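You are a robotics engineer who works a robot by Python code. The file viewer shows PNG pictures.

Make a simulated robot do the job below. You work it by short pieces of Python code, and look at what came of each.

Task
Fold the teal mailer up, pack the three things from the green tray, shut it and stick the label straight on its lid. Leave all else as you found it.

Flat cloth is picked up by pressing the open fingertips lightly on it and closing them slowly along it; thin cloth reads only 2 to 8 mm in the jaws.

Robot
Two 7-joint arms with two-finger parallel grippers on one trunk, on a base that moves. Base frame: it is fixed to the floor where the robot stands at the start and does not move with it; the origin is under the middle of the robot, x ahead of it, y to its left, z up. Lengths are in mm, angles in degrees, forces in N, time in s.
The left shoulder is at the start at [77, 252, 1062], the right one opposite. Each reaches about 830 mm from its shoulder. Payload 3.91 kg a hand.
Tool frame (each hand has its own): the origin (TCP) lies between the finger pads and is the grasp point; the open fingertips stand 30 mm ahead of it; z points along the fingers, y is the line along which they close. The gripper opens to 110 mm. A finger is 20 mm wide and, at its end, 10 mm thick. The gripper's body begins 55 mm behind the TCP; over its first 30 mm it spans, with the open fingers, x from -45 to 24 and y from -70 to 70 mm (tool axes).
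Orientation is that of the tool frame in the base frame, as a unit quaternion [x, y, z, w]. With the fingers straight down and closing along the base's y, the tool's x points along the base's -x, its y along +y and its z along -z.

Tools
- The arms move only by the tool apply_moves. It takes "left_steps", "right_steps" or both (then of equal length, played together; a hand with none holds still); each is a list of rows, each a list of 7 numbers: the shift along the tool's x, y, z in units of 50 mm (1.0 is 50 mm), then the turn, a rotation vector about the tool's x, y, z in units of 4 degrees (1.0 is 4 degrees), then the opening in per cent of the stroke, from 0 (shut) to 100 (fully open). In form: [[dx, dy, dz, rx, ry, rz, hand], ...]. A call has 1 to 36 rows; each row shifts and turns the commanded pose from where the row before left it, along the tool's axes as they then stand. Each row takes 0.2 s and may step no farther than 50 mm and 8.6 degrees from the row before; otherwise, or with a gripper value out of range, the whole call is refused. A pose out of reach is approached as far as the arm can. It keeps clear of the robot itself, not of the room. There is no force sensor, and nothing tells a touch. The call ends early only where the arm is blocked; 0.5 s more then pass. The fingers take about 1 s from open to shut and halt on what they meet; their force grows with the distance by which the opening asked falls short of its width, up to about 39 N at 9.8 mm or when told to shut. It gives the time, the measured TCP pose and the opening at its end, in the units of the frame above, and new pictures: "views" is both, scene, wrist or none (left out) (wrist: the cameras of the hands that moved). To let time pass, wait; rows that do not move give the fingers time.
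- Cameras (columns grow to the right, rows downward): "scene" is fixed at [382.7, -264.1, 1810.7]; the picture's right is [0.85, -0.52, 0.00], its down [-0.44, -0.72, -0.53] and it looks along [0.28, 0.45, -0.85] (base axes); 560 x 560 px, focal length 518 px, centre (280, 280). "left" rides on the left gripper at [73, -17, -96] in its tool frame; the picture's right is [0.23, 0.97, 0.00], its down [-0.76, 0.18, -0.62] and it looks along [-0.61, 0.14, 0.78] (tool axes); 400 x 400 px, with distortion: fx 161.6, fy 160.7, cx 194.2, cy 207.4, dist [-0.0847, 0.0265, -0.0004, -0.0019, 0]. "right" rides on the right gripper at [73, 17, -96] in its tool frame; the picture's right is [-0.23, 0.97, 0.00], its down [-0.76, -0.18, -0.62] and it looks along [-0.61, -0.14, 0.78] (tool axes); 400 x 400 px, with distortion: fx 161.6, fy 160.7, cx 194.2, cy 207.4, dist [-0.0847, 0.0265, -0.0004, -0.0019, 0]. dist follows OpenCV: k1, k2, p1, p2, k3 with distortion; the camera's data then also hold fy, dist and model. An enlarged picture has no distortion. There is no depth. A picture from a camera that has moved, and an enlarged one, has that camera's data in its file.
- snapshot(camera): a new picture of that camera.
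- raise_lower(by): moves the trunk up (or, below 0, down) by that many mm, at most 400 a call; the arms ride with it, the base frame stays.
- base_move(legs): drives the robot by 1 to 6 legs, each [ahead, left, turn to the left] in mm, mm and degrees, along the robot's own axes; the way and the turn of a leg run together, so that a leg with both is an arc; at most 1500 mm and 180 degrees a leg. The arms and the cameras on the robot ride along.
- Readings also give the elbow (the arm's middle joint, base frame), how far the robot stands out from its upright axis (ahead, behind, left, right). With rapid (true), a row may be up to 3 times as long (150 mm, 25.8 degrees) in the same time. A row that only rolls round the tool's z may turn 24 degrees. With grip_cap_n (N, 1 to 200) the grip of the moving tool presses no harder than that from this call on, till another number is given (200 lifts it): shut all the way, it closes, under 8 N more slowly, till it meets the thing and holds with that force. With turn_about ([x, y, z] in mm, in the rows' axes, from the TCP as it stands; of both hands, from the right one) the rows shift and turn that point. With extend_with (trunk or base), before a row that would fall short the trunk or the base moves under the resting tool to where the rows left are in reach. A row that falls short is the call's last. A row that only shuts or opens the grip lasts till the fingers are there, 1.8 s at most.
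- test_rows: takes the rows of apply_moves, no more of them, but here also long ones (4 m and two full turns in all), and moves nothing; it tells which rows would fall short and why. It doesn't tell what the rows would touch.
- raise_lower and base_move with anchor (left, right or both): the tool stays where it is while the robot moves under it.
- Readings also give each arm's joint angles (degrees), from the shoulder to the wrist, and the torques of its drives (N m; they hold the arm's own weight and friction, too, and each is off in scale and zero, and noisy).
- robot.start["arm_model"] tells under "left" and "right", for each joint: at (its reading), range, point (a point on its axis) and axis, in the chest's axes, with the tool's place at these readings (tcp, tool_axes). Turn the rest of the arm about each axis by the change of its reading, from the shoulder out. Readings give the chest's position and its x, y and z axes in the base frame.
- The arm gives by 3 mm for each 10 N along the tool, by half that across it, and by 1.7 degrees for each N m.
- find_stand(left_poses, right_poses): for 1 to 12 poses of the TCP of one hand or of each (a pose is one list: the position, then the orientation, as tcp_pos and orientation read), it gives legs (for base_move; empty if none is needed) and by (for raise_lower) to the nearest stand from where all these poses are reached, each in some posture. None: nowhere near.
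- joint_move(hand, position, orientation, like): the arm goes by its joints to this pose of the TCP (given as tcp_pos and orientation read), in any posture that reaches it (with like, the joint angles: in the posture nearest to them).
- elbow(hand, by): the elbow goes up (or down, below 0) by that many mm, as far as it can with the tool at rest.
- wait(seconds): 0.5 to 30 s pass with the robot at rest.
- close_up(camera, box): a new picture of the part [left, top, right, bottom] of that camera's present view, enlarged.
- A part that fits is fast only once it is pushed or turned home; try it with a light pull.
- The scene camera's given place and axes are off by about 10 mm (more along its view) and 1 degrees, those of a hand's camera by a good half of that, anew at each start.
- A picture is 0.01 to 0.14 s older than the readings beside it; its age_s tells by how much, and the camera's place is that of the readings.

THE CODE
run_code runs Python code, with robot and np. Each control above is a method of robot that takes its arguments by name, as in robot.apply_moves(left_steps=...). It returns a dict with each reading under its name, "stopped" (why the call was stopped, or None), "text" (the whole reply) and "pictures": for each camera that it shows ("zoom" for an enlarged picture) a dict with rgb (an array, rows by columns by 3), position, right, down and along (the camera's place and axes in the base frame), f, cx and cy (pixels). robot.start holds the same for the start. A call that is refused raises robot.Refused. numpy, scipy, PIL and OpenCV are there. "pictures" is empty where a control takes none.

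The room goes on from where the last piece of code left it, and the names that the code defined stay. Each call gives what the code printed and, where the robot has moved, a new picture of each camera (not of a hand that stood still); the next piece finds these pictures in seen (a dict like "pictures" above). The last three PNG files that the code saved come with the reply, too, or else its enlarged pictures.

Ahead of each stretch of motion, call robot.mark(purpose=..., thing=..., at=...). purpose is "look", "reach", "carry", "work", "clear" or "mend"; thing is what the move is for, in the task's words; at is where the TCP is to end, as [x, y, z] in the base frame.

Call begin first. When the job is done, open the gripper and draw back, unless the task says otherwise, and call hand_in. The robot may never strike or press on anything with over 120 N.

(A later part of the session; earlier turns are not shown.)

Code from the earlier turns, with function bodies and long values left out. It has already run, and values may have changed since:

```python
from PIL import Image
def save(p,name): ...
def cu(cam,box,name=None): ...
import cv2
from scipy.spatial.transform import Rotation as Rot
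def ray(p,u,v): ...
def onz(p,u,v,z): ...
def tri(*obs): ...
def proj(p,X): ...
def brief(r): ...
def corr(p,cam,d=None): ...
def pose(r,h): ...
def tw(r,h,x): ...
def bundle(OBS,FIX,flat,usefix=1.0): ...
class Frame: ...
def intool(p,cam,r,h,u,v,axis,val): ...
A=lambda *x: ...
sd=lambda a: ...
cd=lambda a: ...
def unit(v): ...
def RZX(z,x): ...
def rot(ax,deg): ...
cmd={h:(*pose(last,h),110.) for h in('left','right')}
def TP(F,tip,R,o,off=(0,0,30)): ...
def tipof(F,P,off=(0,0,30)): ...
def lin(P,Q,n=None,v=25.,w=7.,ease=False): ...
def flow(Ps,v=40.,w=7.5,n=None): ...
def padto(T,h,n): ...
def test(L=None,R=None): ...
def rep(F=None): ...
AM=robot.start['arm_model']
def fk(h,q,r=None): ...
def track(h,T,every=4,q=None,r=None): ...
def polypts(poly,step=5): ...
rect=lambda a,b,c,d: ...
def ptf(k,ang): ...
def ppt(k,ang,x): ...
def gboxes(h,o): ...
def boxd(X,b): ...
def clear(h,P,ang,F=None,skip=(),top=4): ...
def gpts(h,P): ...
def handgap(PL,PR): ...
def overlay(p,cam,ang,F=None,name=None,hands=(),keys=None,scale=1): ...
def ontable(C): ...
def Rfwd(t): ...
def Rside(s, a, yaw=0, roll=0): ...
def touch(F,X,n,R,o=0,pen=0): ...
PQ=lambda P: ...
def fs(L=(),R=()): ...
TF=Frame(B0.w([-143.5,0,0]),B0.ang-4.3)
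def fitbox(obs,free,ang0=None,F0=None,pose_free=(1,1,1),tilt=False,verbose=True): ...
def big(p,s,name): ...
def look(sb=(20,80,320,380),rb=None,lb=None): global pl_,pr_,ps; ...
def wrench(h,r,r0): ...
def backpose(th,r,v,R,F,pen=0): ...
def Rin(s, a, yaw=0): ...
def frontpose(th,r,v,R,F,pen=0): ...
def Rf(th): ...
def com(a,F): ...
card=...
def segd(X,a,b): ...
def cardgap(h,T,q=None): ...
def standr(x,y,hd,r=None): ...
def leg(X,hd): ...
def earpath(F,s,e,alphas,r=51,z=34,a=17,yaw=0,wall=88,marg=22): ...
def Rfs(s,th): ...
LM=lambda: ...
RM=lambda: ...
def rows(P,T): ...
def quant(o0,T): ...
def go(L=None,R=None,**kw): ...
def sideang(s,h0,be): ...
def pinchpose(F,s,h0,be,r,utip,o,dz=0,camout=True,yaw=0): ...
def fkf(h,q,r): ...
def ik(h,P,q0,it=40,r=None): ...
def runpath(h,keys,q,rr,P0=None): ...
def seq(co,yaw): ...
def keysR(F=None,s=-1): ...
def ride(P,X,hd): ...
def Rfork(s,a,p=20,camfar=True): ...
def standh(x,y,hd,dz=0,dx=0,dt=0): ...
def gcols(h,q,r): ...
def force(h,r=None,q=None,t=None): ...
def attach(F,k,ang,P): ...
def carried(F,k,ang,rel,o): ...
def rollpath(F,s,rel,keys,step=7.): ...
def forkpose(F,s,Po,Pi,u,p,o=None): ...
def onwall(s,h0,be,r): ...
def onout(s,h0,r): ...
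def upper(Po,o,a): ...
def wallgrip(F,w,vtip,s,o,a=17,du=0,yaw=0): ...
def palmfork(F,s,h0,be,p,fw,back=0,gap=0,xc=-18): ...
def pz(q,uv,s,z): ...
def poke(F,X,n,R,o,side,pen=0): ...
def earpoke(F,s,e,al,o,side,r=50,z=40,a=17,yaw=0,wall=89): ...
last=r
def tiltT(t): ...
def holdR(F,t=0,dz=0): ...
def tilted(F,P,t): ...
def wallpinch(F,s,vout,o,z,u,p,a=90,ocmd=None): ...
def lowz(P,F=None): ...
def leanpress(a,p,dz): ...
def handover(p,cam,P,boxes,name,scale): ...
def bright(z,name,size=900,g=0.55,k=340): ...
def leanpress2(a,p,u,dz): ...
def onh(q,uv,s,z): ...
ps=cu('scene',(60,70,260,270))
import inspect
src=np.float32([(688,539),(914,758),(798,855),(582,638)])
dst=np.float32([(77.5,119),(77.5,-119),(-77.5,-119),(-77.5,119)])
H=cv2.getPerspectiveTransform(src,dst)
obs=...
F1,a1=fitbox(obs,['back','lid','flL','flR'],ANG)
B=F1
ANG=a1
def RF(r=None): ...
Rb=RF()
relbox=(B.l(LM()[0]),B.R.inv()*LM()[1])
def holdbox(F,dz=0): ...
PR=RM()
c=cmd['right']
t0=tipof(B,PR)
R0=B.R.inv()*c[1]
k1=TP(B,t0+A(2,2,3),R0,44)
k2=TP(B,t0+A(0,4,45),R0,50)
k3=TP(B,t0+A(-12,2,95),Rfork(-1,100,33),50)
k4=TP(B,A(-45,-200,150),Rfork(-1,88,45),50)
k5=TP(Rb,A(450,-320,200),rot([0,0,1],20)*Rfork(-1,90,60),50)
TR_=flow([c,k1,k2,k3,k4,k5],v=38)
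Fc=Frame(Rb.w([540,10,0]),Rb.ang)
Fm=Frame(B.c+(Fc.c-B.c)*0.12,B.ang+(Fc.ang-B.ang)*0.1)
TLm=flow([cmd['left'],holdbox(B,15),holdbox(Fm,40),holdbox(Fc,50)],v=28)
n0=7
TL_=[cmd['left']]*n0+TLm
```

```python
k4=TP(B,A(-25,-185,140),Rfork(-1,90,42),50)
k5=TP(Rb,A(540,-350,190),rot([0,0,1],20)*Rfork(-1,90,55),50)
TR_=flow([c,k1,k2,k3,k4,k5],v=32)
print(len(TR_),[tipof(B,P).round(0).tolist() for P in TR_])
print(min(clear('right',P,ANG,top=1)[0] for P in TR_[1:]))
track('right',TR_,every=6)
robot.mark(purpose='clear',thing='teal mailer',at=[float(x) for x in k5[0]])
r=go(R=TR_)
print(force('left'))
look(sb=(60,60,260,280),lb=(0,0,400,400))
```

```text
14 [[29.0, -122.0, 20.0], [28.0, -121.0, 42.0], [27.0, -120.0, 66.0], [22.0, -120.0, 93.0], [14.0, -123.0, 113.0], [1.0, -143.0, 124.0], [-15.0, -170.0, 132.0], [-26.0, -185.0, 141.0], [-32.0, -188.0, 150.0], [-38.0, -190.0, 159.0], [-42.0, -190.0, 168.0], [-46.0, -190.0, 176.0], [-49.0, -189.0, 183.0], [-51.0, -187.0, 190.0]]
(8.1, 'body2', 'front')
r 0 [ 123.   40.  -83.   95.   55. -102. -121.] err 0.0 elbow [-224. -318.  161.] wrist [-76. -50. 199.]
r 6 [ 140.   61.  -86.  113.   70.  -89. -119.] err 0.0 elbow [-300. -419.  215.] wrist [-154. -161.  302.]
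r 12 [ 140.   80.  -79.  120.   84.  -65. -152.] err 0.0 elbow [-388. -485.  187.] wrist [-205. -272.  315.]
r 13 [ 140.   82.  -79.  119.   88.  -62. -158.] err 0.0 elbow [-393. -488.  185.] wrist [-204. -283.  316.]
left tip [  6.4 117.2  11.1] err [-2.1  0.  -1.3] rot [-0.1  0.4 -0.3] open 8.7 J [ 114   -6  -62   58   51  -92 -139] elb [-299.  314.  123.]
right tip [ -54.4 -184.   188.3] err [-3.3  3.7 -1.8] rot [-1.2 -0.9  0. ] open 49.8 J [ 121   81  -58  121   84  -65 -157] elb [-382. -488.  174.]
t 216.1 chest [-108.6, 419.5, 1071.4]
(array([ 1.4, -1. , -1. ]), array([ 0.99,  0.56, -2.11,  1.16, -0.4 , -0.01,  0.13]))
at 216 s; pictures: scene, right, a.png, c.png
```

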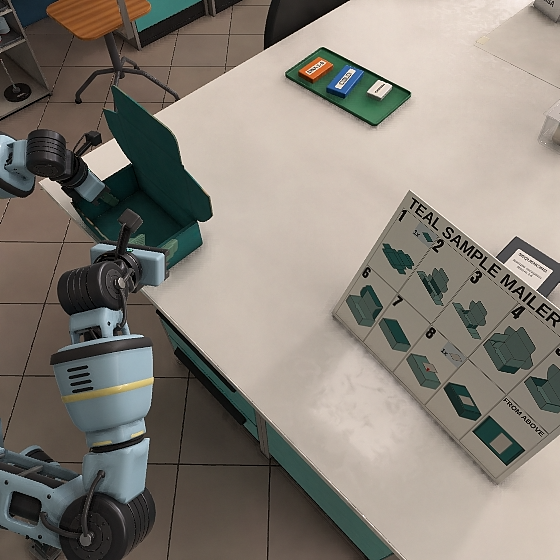

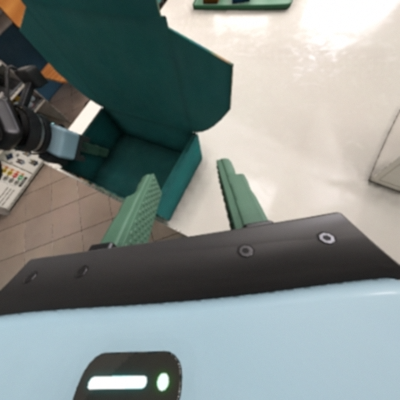

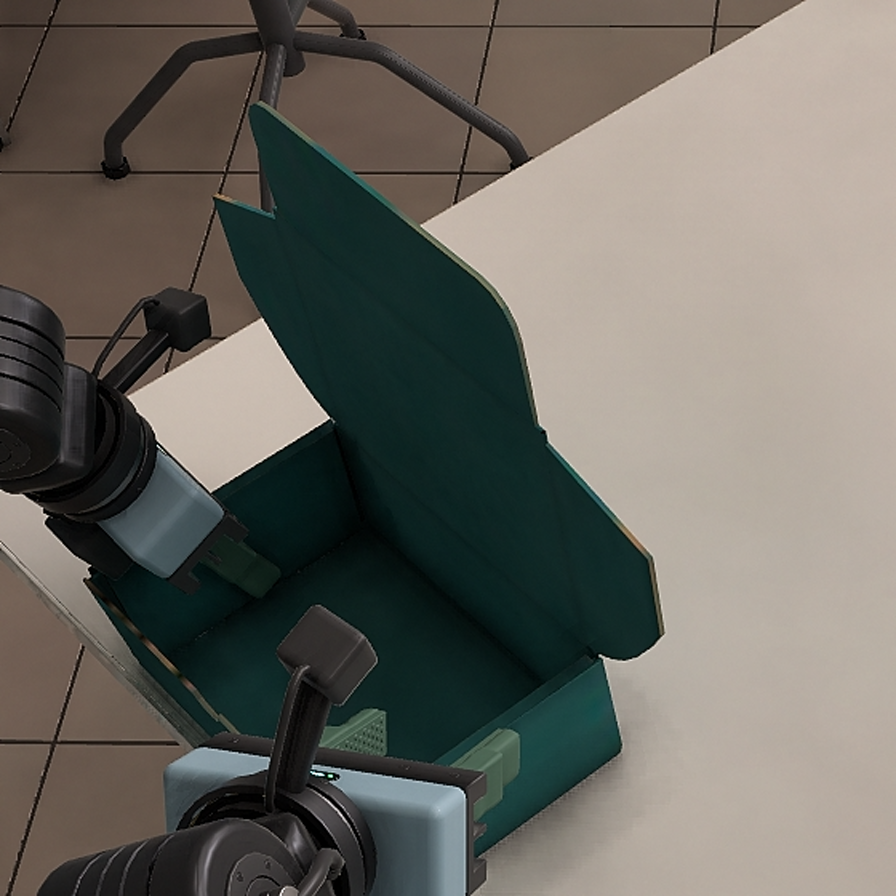

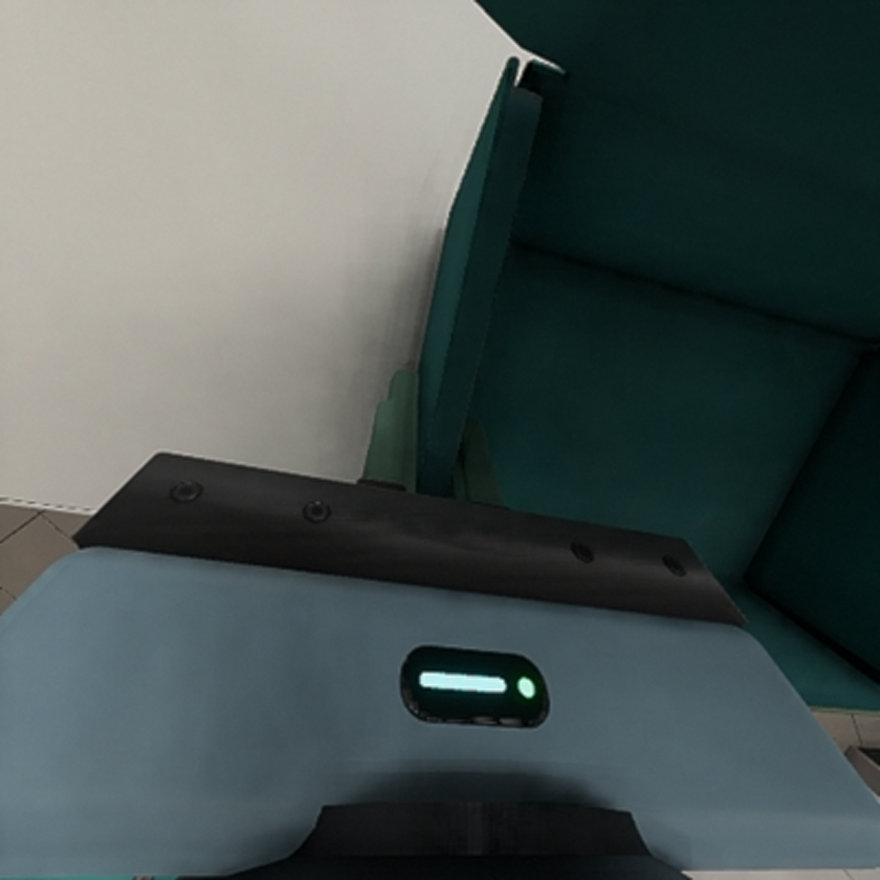

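```python
obs=[('scene',ps,1.6,{'R':(605,657),('outR',76.5,-119,-2.5):(622,748),'Q':(651,559),'Q2':(662,634),'QL':(215,196),'TR':(543,431),'TL':(274,213),'I2':(329,422),'FL':(87,580)})]
F1,a1=fitbox(obs,['back','lid','flL','flR'],ANG)
overlay(ps,'scene',a1,F1,'a.png',scale=1.6)
pr_=cu('right',(60,90,220,250));bright(pr_,'b.png',900)
z=cu('scene',(90,150,210,270));bright(z,'c.png',900)
print(tipof(F1,LM()),np.degrees((F1.R.inv()*LM()[1]*Rfork(1,90,25).inv()).as_rotvec()))
```

```text
s R 2.5; s ('outR', 76.5, -119, -2.5) 1.0; s Q 0.4; s Q2 0.7; s QL 0.2; s TR 0.9; s TL 1.4; s I2 1.5; s FL 3.3; 
frame in TF [86.6 26.6  0. ] yaw 0.99 dz,pitch,roll [ 0. -0. -0.] {'back': 89.1, 'front': 89.0, 'lid': -0.8, 'flR': 0.1, 'flL': -3.2, 'beL': 90.0, 'beR': 90.0, 'outR': 90.0, 'outL': 90.0, 'feL': 90.0, 'feR': 90.0, 'spR': 90.0, 'inR': 90.0, 'spL': 90.0, 'inL': 90.0}
[  6.46 117.54  11.13] [ 0.11  2.26 -1.63]
at 216 s; pictures: a.png, b.png, c.png
```

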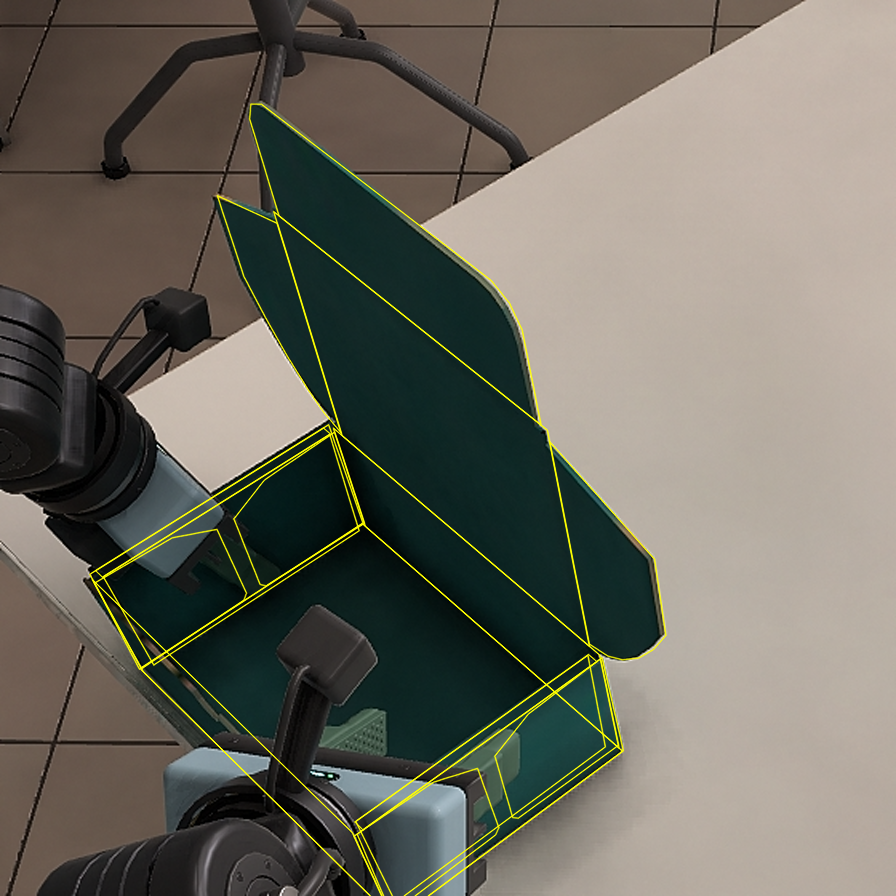

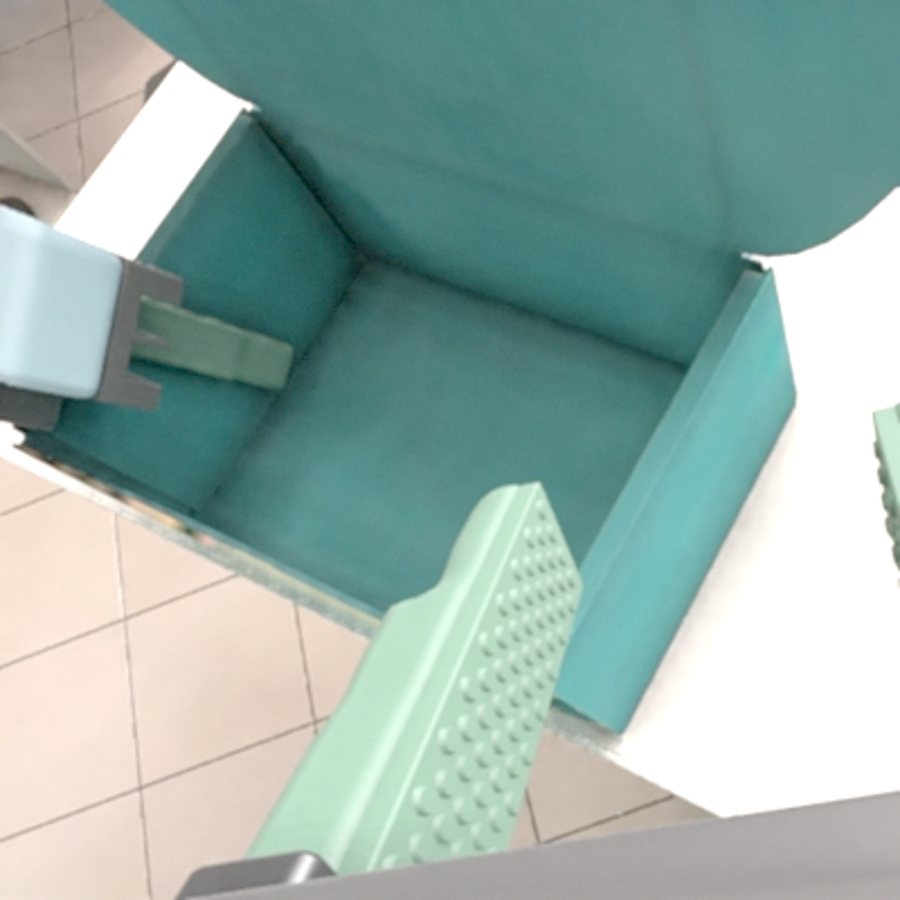

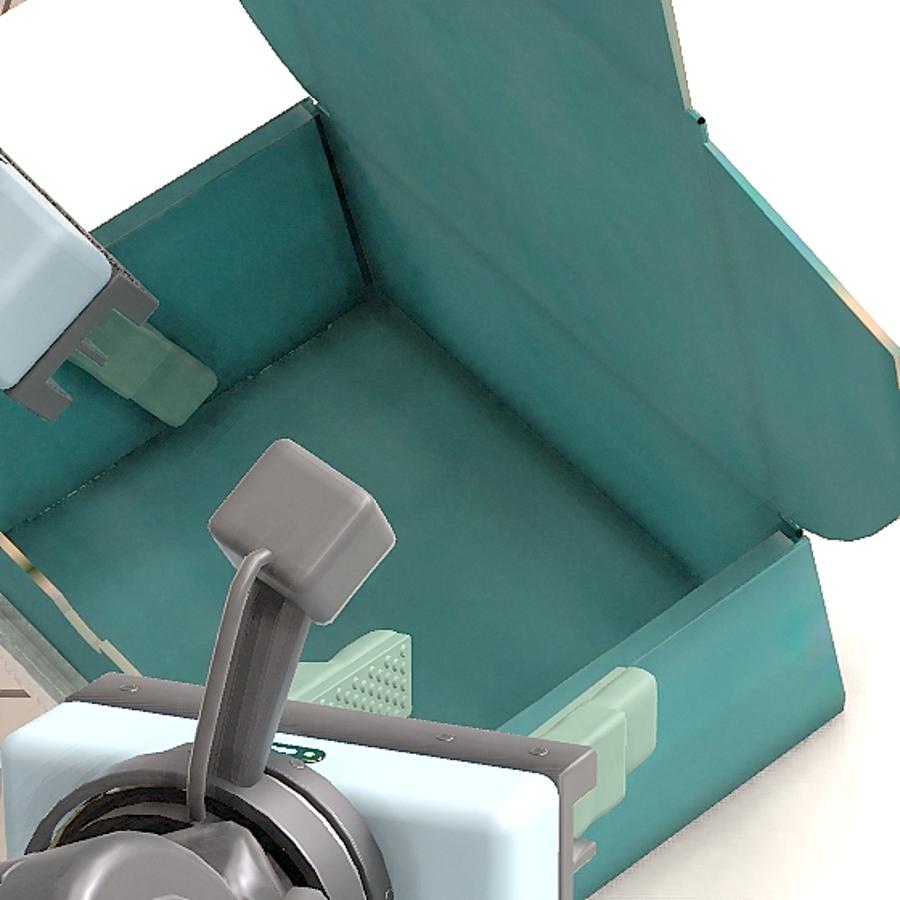

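```python
B=F1;ANG=dict(a1,flL=0.,flR=0.,lid=0.,back=88.7)
relbox=(B.l(cmd['left'][0]),B.R.inv()*cmd['left'][1]);relboxm=(B.l(LM()[0]),B.R.inv()*LM()[1])
Rb=RF();Fc=Frame(Rb.w([545,10,0]),Rb.ang)
Fm=Frame(B.c+(Fc.c-B.c)*0.12,B.ang+(Fc.ang-B.ang)*0.1)
TLm=flow([cmd['left'],holdbox(B,15),holdbox(Fm,40),holdbox(Fc,50)],v=28)
for i in range(0,len(TLm),2):
    P=TLm[i];Rw=P[1]*relbox[1].inv();c_=P[0]-Rw.apply(relbox[0]);Fi=Frame(c_,np.degrees(np.arctan2(*Rw.apply([1,0,0])[[1,0]])))
    print(i,clear('right',cmd['right'],ANG,F=Fi,top=1))
print(test(L=TLm))
robot.mark(purpose='carry',thing='teal mailer',at=[float(x) for x in TLm[-1][0]])
r=go(L=TLm)
look(sb=(0,20,260,280),rb=(0,0,400,400))
X=TF.w([320,605,0]);lg=leg(X,TF.ang-90);print(lg)
x0,y0,h0=last['robot x, y, heading']
for s in np.linspace(0,1,9):
    th=np.radians(lg[2]*s);d=np.sinc(th/2/np.pi)*s*rot([0,0,1],h0+lg[2]*s/2).apply([lg[0],lg[1],0]);Xs=A(x0,y0,0)+d;hs=h0+lg[2]*s
    f=lambda p:TF.l(ride((A(p),Rot.identity(),0),Xs,hs)[0]).round(0)
    print(round(s,2),TF.l(Xs)[:2].round(0),round(hs-TF.ang),'elbL',f(last['left_elbow']),'elbR',f(last['right_elbow']),'box',f(Fc.c),'R',f(last['right_tcp_pos']))
print(last['stands out'])
```

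```text
0 [(96.4, 'tip-1', 'outR')]
2 [(91.8, 'tip-1', 'outR')]
4 [(113.2, 'tip-1', 'outR')]
6 [(126.3, 'tip-1', 'flR')]
8 [(146.2, 'tip-1', 'flR')]
10 [(173.2, 'tip-1', 'flR')]
every row is in reach
left tip [-140.7  280.7   61.7] err [-0.6  0.1 -0.8] rot [ 0.5  0.1 -0.4] open 8.7 J [ 121   31  -70  108   72 -103 -111] elb [-380.  509.  161.]
right tip [ -48.7 -184.2  188.5] err [-3.4  4.1 -1.6] rot [-1.2 -1.   0. ] open 49.8 J [ 121   81  -58  121   84  -65 -157] elb [-375. -494.  174.]
t 218.9 chest [-108.3, 419.1, 1073.8]
[407.02677659481543, 1134.108826966717, -104.03523178573249]
0.0 [-564.   46.] 14 elbL [-302.  529.  161.] elbR [-280. -473.  174.] box [-38. 188.   0.] R [  20. -172.  206.]
0.12 [-533.  193.] 1 elbL [-168.  605.  161.] elbR [-372. -377.  174.] box [ 12. 213.   0.] R [ -12. -151.  206.]
0.25 [-469.  329.] -12 elbL [-21. 648. 161.] elbR [-441. -263.  174.] box [ 67. 226.   0.] R [ -39. -123.  206.]
0.38 [-376.  447.] -25 elbL [132. 657. 161.] elbR [-482. -136.  174.] box [123. 226.   0.] R [-59. -90. 206.]
0.5 [-259.  541.] -38 elbL [284. 632. 161.] elbR [-493.   -3.  174.] box [177. 214.   0.] R [-71. -54. 206.]
0.62 [-123.  607.] -51 elbL [425. 573. 161.] elbR [-474.  129.  174.] box [228. 190.   0.] R [-74. -16. 206.]
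0.75 [ 23. 640.] -64 elbL [550. 483. 161.] elbR [-426.  254.  174.] box [271. 155.  -0.] R [-69.  23. 206.]
0.88 [174. 639.] -77 elbL [652. 368. 161.] elbR [-351.  364.  174.] box [306. 111.   0.] R [-55.  59. 206.]
1.0 [320. 605.] -90 elbL [725. 233. 161.] elbR [-253.  455.  174.] box [330.  60.  -0.] R [-34.  90. 206.]
[593.0, 311.0, 471.0, 648.0]
at 219 s; pictures: scene, left, a.png, b.png
```

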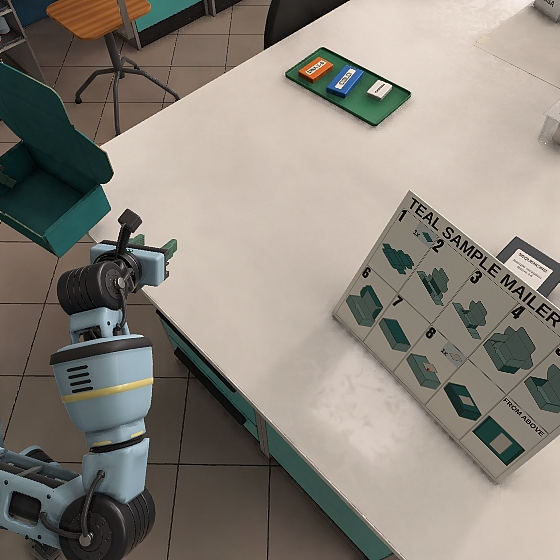

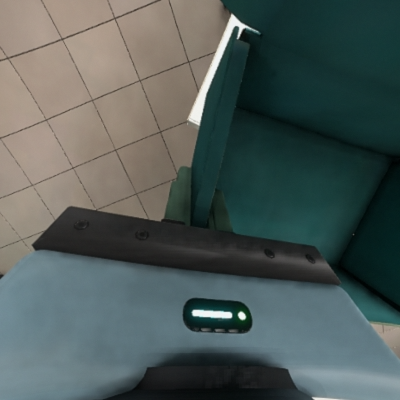

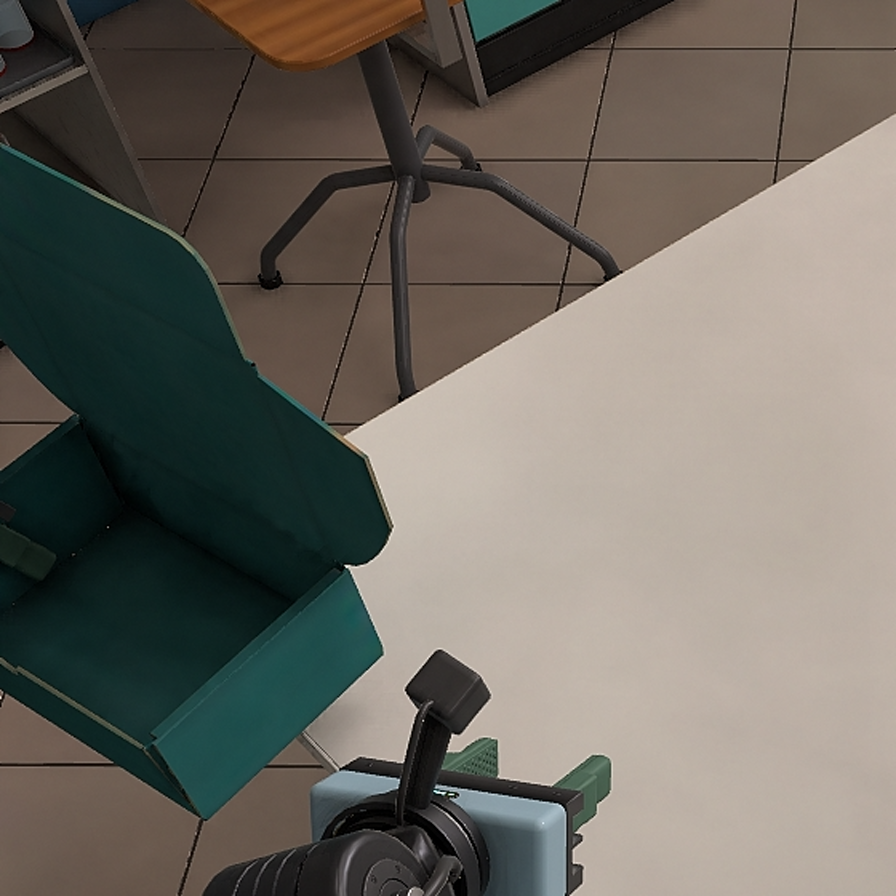

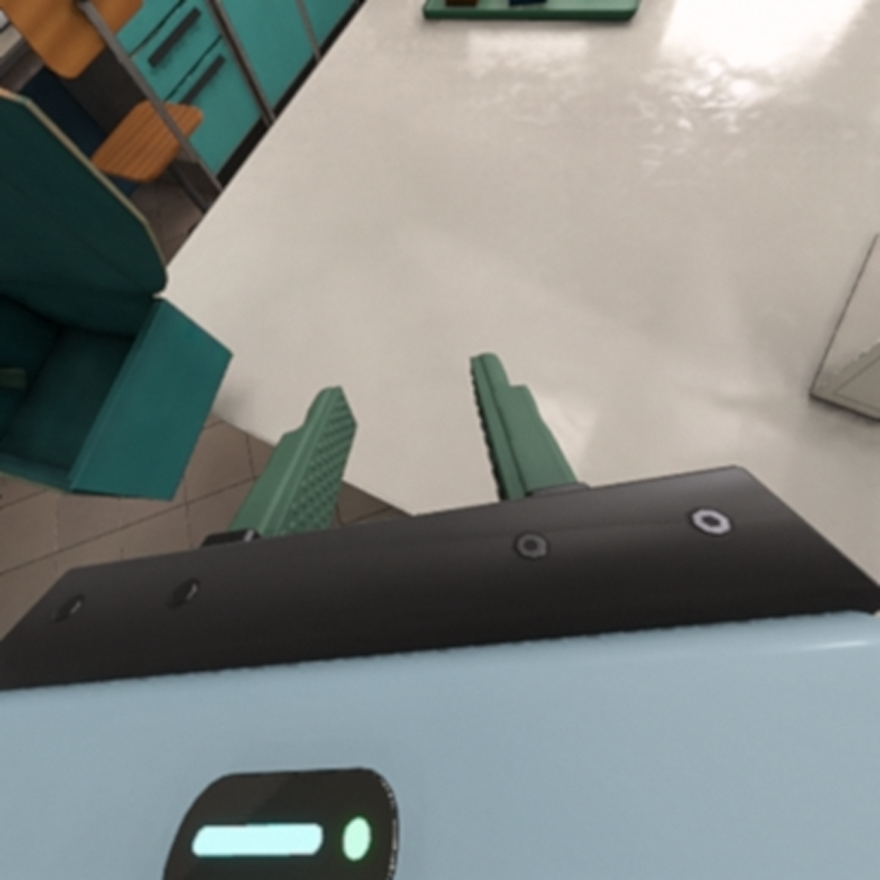

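```python
Xd=TF.w([320,605,0]);hd=TF.ang-90
Pd=ride(cmd['left'],Xd,hd)
robot.mark(purpose='carry',thing='teal mailer',at=[float(x) for x in Pd[0]])
r=robot.base_move(legs=[leg(Xd,hd)]);last=r
print(r['stopped']);print(r['robot x, y, heading'],TF.l(A(*r['robot x, y, heading'][:2],903)),r['robot x, y, heading'][2]-TF.ang)
cmd['left']=(*LM()[:2],0.);cmd['right']=(*RM()[:2],50.)
print(r['text'])
look(sb=(80,0,360,280),rb=(0,0,400,400),lb=(0,0,400,400))
```

```text
None
[563.5, 1144.4, -75.1] [308.37 616.86   0.  ] -88.16476821426751
clock: 228.9
left_tcp_pos: [826.9, 647.6, 992.2]
left_orientation: [0.767, -0.609, 0.157, 0.123]
left_opening: 8.7
left_joint angles: [120.4, 31.4, -69.3, 107.7, 71.8, -102.3, -111.2]
left_joint torques: [20.24, -0.49, 7.64, 0.98, -0.36, 0.17, 0.25]
left_elbow: [1051.0, 882.1, 1062.5]
right_tcp_pos: [353.6, 548.8, 1108.6]
right_orientation: [0.789, -0.404, 0.405, 0.225]
right_opening: 49.8
right_joint angles: [120.6, 80.7, -58.0, 121.1, 84.0, -65.2, -156.9]
right_joint torques: [9.26, 1.22, 6.92, -2.13, -0.3, 0.81, -0.04]
right_elbow: [49.8, 844.5, 1074.7]
trunk travel left (down, up): [-326.0, 189.0]
robot x, y, heading: [563.5, 1144.4, -75.1]
stands out: [594.0, 311.0, 472.0, 648.0]
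chest position: [581.7, 1084.5, 1073.7]
chest axes: [[0.216, -0.818, -0.5331], [0.9669, 0.2553, 0.0001], [0.136, -0.5155, 0.846]]
cut short: leg 1
at 229 s; pictures: scene, right, left, a.png, b.png, c.png
```

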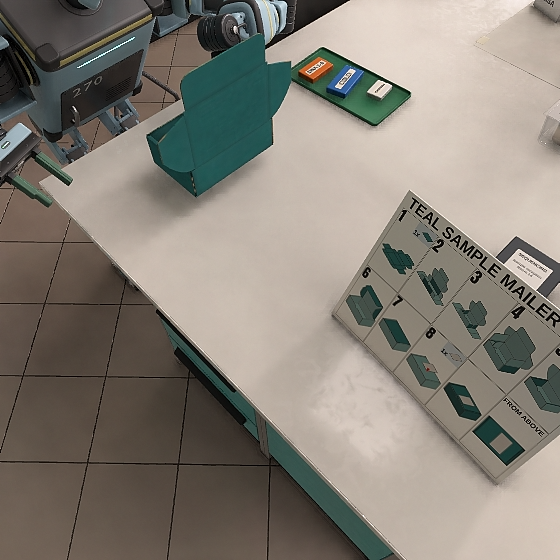

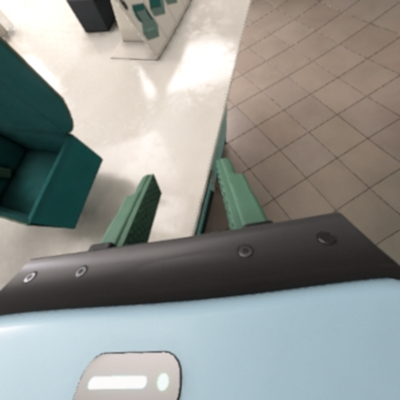

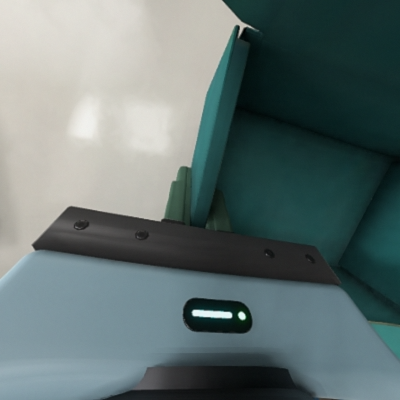

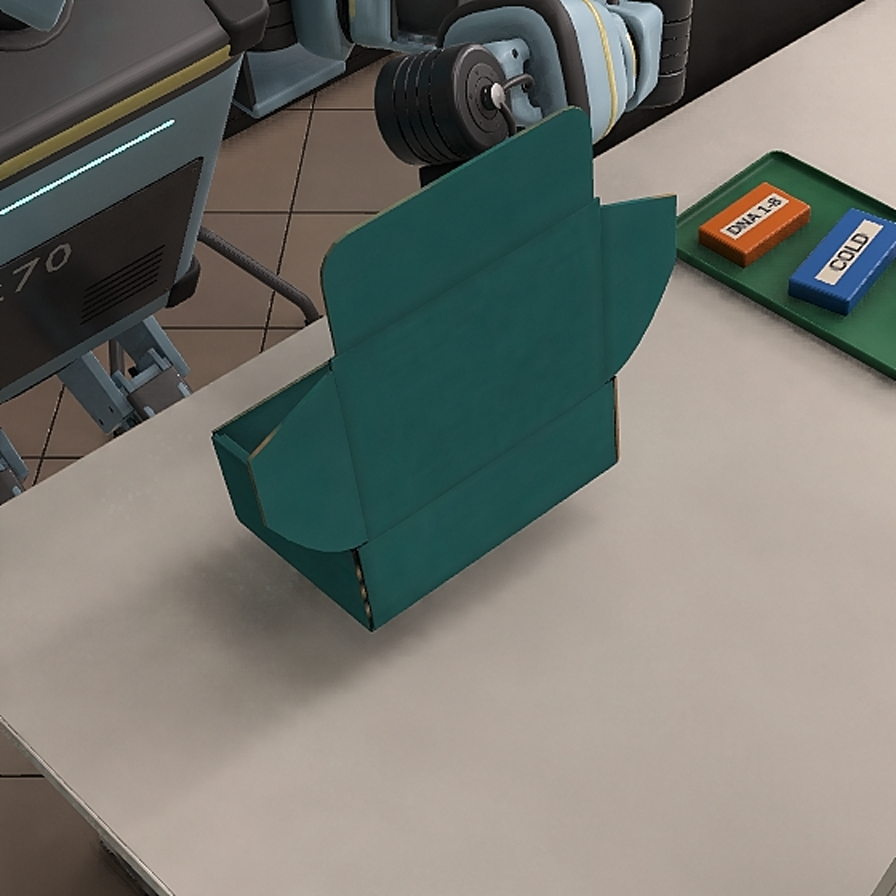

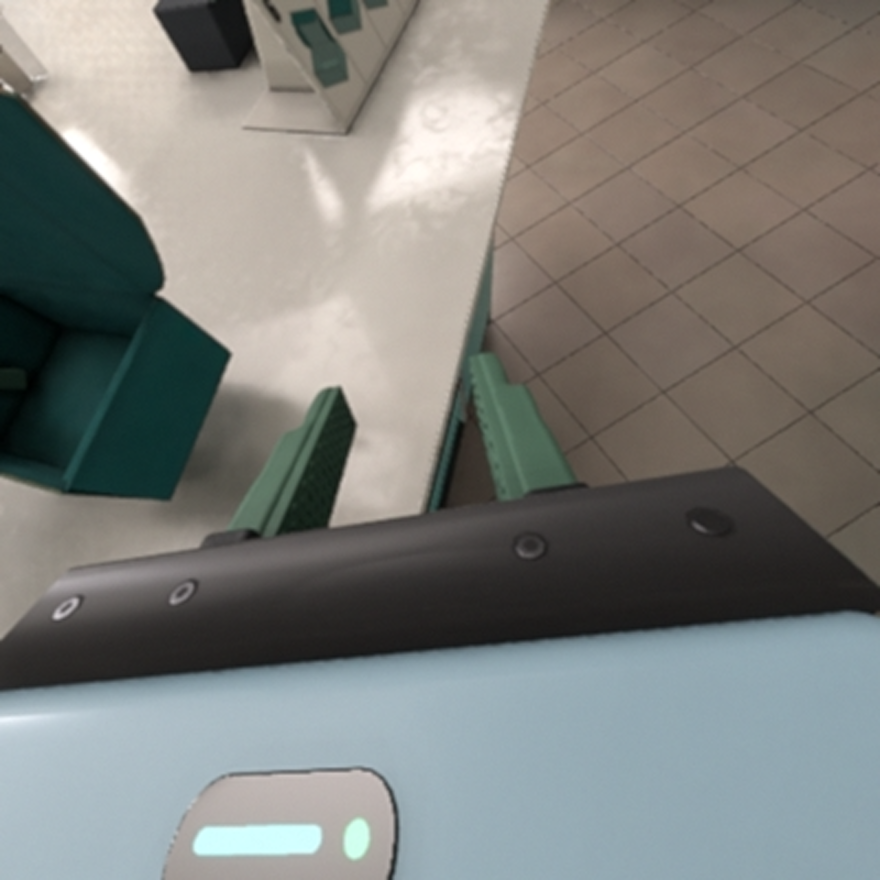

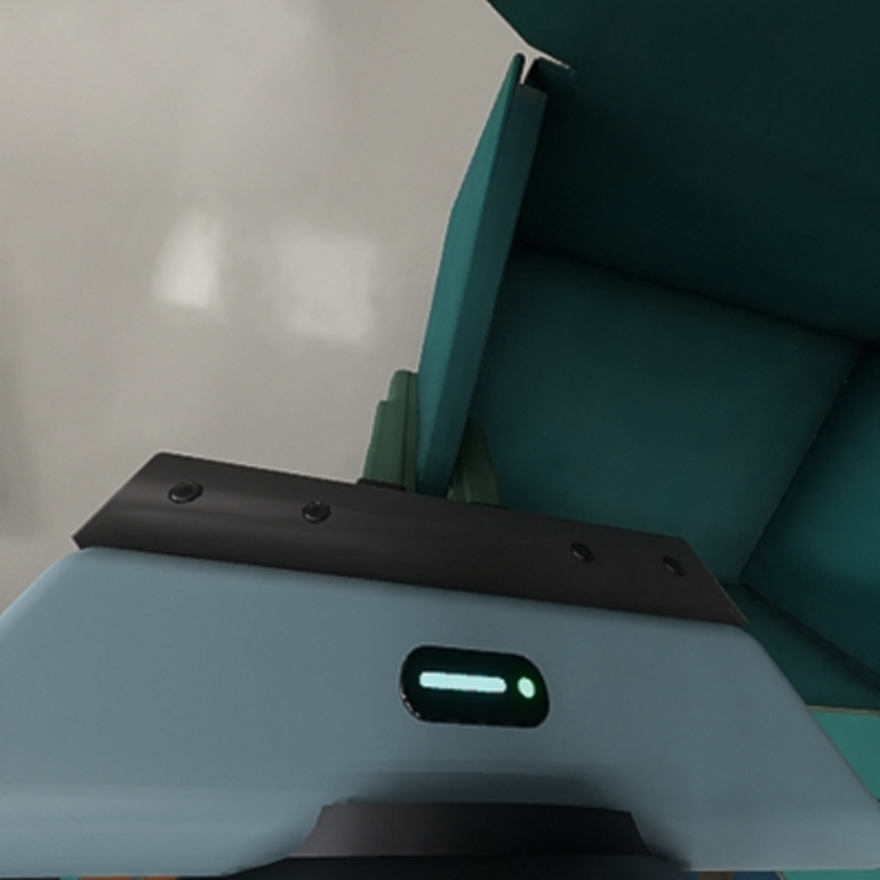

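```python
zl=cu('right',(55,0,135,80));bright(zl,'a.png',1000)
z=cu('scene',(250,0,370,120));s0=robot.start['pictures']['scene']['rgb']
sn=robot.snapshot(camera='scene')['pictures']['scene']['rgb']
im=np.concatenate([np.asarray(s0)[0:70,250:370],np.asarray(sn)[0:70,250:370]],0).astype(np.float32)
im=(255*(im/255)**0.5).astype(np.uint8)
Image.fromarray(cv2.resize(im,None,fx=7,fy=7,interpolation=cv2.INTER_CUBIC)).save('b.png')
z2=cu('scene',(0,0,200,200));bright(z2,'c.png',1000)
print(TF.l(zl['position']))
```

```text
[-56.6  115.08 321.4 ]
at 229 s; pictures: a.png, b.png, c.png
```

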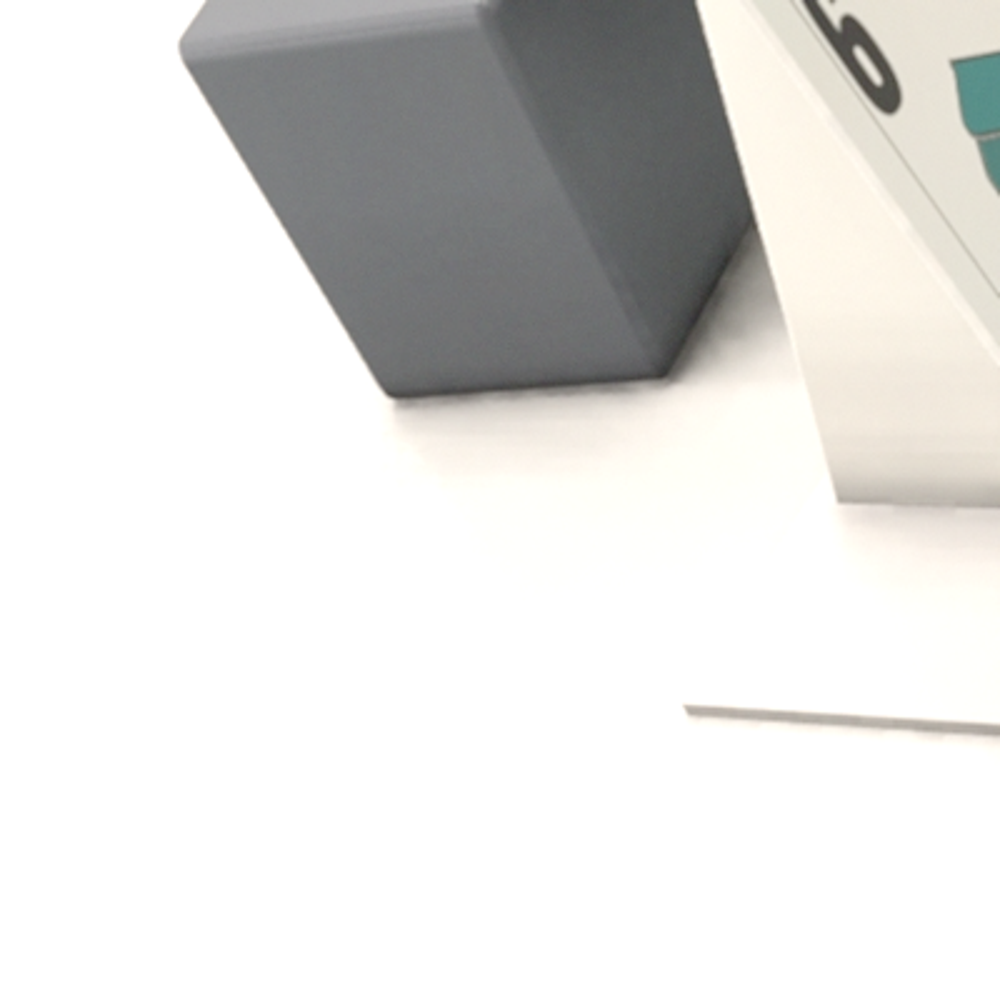

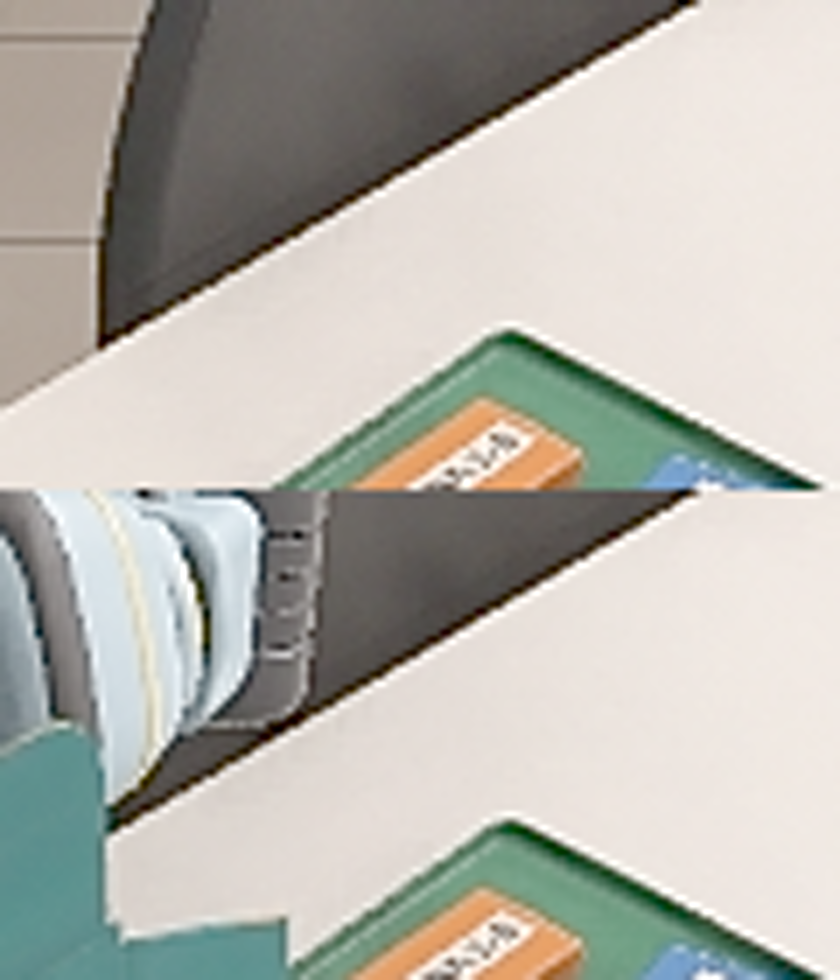

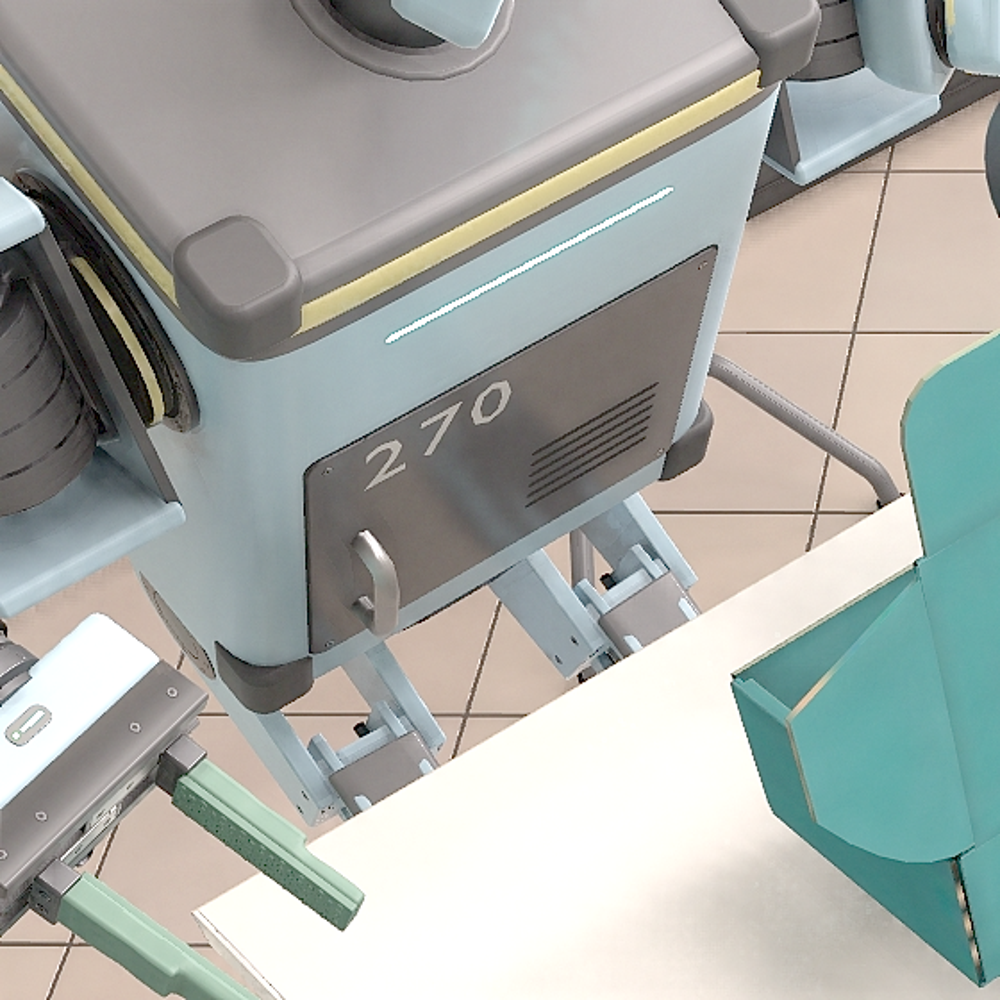

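```python
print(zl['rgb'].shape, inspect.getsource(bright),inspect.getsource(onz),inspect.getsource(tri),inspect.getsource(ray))
q=corr(zl,'right');s=1000/zl['rgb'].shape[0]
b1=onz(q,390/s,398/s,900);b2=onz(q,666/s,376/s,900);b3=onz(q,752/s,218/s,900);print('stand foot',TF.l(b1),TF.l(b2),TF.l(b3))
for (u,v),b in(((180,45),b1),((488,8),b2)):
    o,d=ray(q,u/s,v/s);t=((b-o)[:2]@d[:2])/(d[:2]@d[:2]);print('top',TF.l(o+t*d))
print('card foot plate',TF.l(onz(q,686/s,712/s,900)),'strut',TF.l(onz(q,838/s,502/s,903)))
P=LM();Rw=P[1]*relboxm[1].inv();c_=P[0]-Rw.apply(relboxm[0]);Fi=Frame(c_,np.degrees(np.arctan2(*Rw.apply([1,0,0])[[1,0]])))
print(TF.l(Fi.c),Fi.ang-TF.ang,np.degrees((Fi.R.inv()*Rw).as_rotvec()))
obs=[('scene',ps,1.6,{('back',77,-116,-3):(372,630),('back',77,116,-3):(618,461),('flR',271,-175,-3):(251,459),('flR',219,-175.5,-3):(267,528),('flL',271,176,-3):(676,197),'O':(214,436),('lid',302,-106.5,-3):(331,360),('lid',302,106.5,-3):(601,200)})]
F2,a2=fitbox(obs,['lid'],ANG,F0=Fi,tilt=True)
overlay(ps,'scene',a2,F2,'a.png',scale=1.6)
```

```text
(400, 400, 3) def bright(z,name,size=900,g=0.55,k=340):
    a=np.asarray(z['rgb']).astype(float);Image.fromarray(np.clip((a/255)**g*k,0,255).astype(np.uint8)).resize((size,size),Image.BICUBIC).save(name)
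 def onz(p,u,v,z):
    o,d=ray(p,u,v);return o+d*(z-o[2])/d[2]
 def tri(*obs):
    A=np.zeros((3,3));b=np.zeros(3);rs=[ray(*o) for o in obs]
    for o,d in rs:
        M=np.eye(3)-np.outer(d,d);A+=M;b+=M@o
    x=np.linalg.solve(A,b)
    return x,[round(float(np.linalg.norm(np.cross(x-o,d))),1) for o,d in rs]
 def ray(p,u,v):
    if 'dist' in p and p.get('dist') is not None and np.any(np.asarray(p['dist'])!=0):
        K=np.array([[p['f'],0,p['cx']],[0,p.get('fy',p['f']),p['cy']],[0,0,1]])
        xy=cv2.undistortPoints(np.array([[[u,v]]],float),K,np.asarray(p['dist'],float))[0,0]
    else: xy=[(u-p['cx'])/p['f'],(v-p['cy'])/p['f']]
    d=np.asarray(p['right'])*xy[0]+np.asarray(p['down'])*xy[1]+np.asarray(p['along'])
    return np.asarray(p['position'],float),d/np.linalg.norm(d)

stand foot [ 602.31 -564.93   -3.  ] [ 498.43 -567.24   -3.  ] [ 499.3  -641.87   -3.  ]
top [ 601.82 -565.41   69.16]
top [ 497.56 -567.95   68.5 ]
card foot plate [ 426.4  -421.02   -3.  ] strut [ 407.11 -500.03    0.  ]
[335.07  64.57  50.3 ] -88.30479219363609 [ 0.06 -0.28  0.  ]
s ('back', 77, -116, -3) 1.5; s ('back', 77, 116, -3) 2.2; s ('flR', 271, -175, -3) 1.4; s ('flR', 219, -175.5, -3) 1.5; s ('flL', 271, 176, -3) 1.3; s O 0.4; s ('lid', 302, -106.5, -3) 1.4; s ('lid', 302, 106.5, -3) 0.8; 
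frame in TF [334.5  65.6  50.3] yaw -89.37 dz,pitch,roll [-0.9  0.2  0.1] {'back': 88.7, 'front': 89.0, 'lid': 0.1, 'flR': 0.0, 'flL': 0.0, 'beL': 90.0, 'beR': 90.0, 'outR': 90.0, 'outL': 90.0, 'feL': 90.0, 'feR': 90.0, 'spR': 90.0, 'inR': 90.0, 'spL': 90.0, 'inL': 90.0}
at 229 s; pictures: a.png
```

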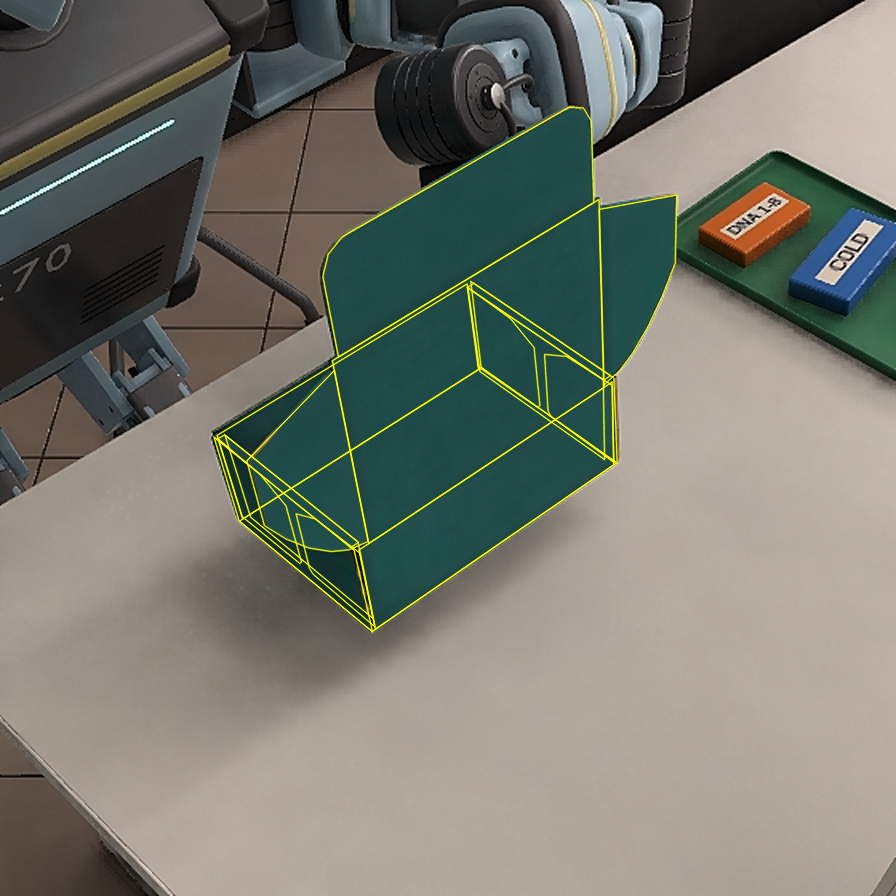

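```python
print({h:A(AM[h]['range']).round(0).tolist() for h in AM if h in('left','right')})
def lidang(psi=90,fl=0,fr=None,tk=0): return dict(ANG,lid=180-psi-ANG['back'],flL=fl,flR=fl if fr is None else fr,tuck=tk)
def flappinch(F,s,a,o,al=55,st=95,d=40,camup=True,back=0,dz=0):
    k='flL' if s>0 else 'flR';Rp,t=ptf(k,a);z=A(-sd(al),-s*cd(al),0);x=A(cd(al),-s*sd(al),0)*(1 if camup else -1)
    return TP(F,Rp.apply(A(153.5+st,s*(106.5+d),-1.5+dz)-back*z)+t,Rp*RZX(z,x),o)
def tuckpinch(F,a,o,al=0,r=45,vt=-72,camup=True,back=0,dz=0):
    Rp,t=ptf('tuck',a);z=A(-sd(al),cd(al),0);x=A(cd(al),sd(al),0)*(1 if camup else -1)
    return TP(F,Rp.apply(A(302+r,vt,-1.5+dz)-back*z)+t,Rp*RZX(z,x),o)
def fork(F,a,v=0,rl=50,rt=50,cam=-1,tilt=0,gap=0,yaw=0):
    p1=ppt('lid',a,[302-rl,v,-3-gap]);p2=ppt('tuck',a,[302+rt,v,-3-gap]);y=unit(p1-p2);z=A(y[2],0,-y[0])
    R=rot([0,1,0],tilt)*RZX(z,[0,cam,0]);o=np.linalg.norm(p1-p2)*cd(tilt)
    return TP(F,(p1+p2)/2,R,o)
x0,y0,h0=last['robot x, y, heading'];Rb=RF()
def seq(F,camup,al=55):
    L=[flappinch(F,1,lidang(90),0,al,camup=camup)]+[flappinch(F,1,lidang(90,f),0,al,camup=camup) for f in(48,96)]+[flappinch(F,1,lidang(p,96),0,al,camup=camup) for p in(62,35)]
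    R=[flappinch(F,-1,lidang(90),0,al,camup=camup)]+[flappinch(F,-1,lidang(90,f),0,al,camup=camup) for f in(48,96)]+[flappinch(F,-1,lidang(p,96),0,al,camup=camup) for p in(62,35)]
    return L,R
qL=A(last['left_joint angles']);qR=A(last['right_joint angles'])
for ah in(490,545,600):
  F=Frame(Rb.w([ah,0,0]),Rb.ang)
  for dz,dx,dt in((0,0,0),(100,-10,6)):
    rr=standh(x0,y0,h0,dz,dx,dt)
    for camup in(True,False):
        L,R=seq(F,camup)
        P0=(cmd['left'][0]+A(0,0,dz),cmd['left'][1],0)
        mid=TP(F,[0,200,150],rot([0,0,1],-90)*Rfork(1,90,25) if camup else rot([0,0,1],90)*Rfork(1,90,0),0)
        w0,o0=runpath('left',[mid,L[0]],qL,rr,P0)
        w,o=runpath('left',L,o0[-1],rr)
        print(ah,dz,camup,round(w0,1),round(w,1),[x.tolist() for x in o[::2]])
```

```text
{'left': [[-66.0, 170.0], [-23.0, 147.0], [-147.0, 147.0], [2.0, 144.0], [-164.0, 164.0], [-115.0, 115.0], [-172.0, 172.0]], 'right': [[-66.0, 170.0], [-23.0, 147.0], [-147.0, 147.0], [2.0, 144.0], [-164.0, 164.0], [-115.0, 115.0], [-172.0, 172.0]]}
490 0 True 124.8 124.7 [[111, 25, -31, 82, 92, -113, -172], [145, 29, -81, 112, 81, -100, -93], [158, 3, -131, 140, 31, -115, -24]]
490 0 False 0.0 55.3 [[141, 41, -85, 82, 127, -83, -44], [151, 29, -87, 112, 84, -95, 87], [158, 3, -131, 140, 31, -115, 156]]
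490 100 True 142.6 142.4 [[95, 31, -37, 87, 91, -102, -172], [119, 29, -77, 118, 64, -103, -91], [123, 8, -135, 138, 2, -115, -40]]
490 100 False 0.0 58.7 [[124, 44, -86, 87, 120, -75, -47], [141, 29, -101, 118, 75, -84, 96], [136, -6, -144, 137, 23, -115, 165]]
545 0 True 160.1 160.0 [[118, 23, -39, 64, 92, -109, -172], [140, 26, -78, 101, 74, -100, -103], [143, 19, -123, 139, 11, -114, -50]]
545 0 False 0.0 0.0 [[140, 32, -87, 64, 127, -87, -53], [150, 27, -91, 101, 82, -91, 79], [145, 18, -124, 138, 12, -114, 132]]
545 100 True 172.5 172.3 [[102, 27, -44, 70, 91, -100, -172], [117, 27, -76, 107, 60, -99, -100], [110, 24, -118, 130, -17, -113, -64]]
545 100 False 0.0 8.2 [[123, 35, -85, 70, 120, -80, -55], [140, 27, -103, 107, 75, -79, 88], [124, 14, -133, 130, -1, -115, 136]]
600 0 True 207.5 208.9 [[128, 15, -48, 37, 91, -106, -172], [136, 22, -76, 88, 69, -98, -112], [130, 28, -110, 129, -1, -104, -68]]
600 0 False 0.0 0.0 [[140, 19, -92, 36, 130, -94, -66], [151, 23, -97, 88, 83, -83, 72], [139, 24, -119, 129, 5, -104, 122]]
600 100 True 211.6 211.8 [[110, 19, -50, 46, 91, -98, -172], [119, 24, -78, 94, 59, -93, -108], [103, 28, -108, 121, -20, -100, -71]]
600 100 False 0.0 0.0 [[122, 24, -83, 45, 120, -86, -66], [139, 23, -105, 94, 76, -75, 80], [122, 19, -128, 121, -5, -105, 130]]
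at 229 s; pictures: none, as the robot has not moved
```

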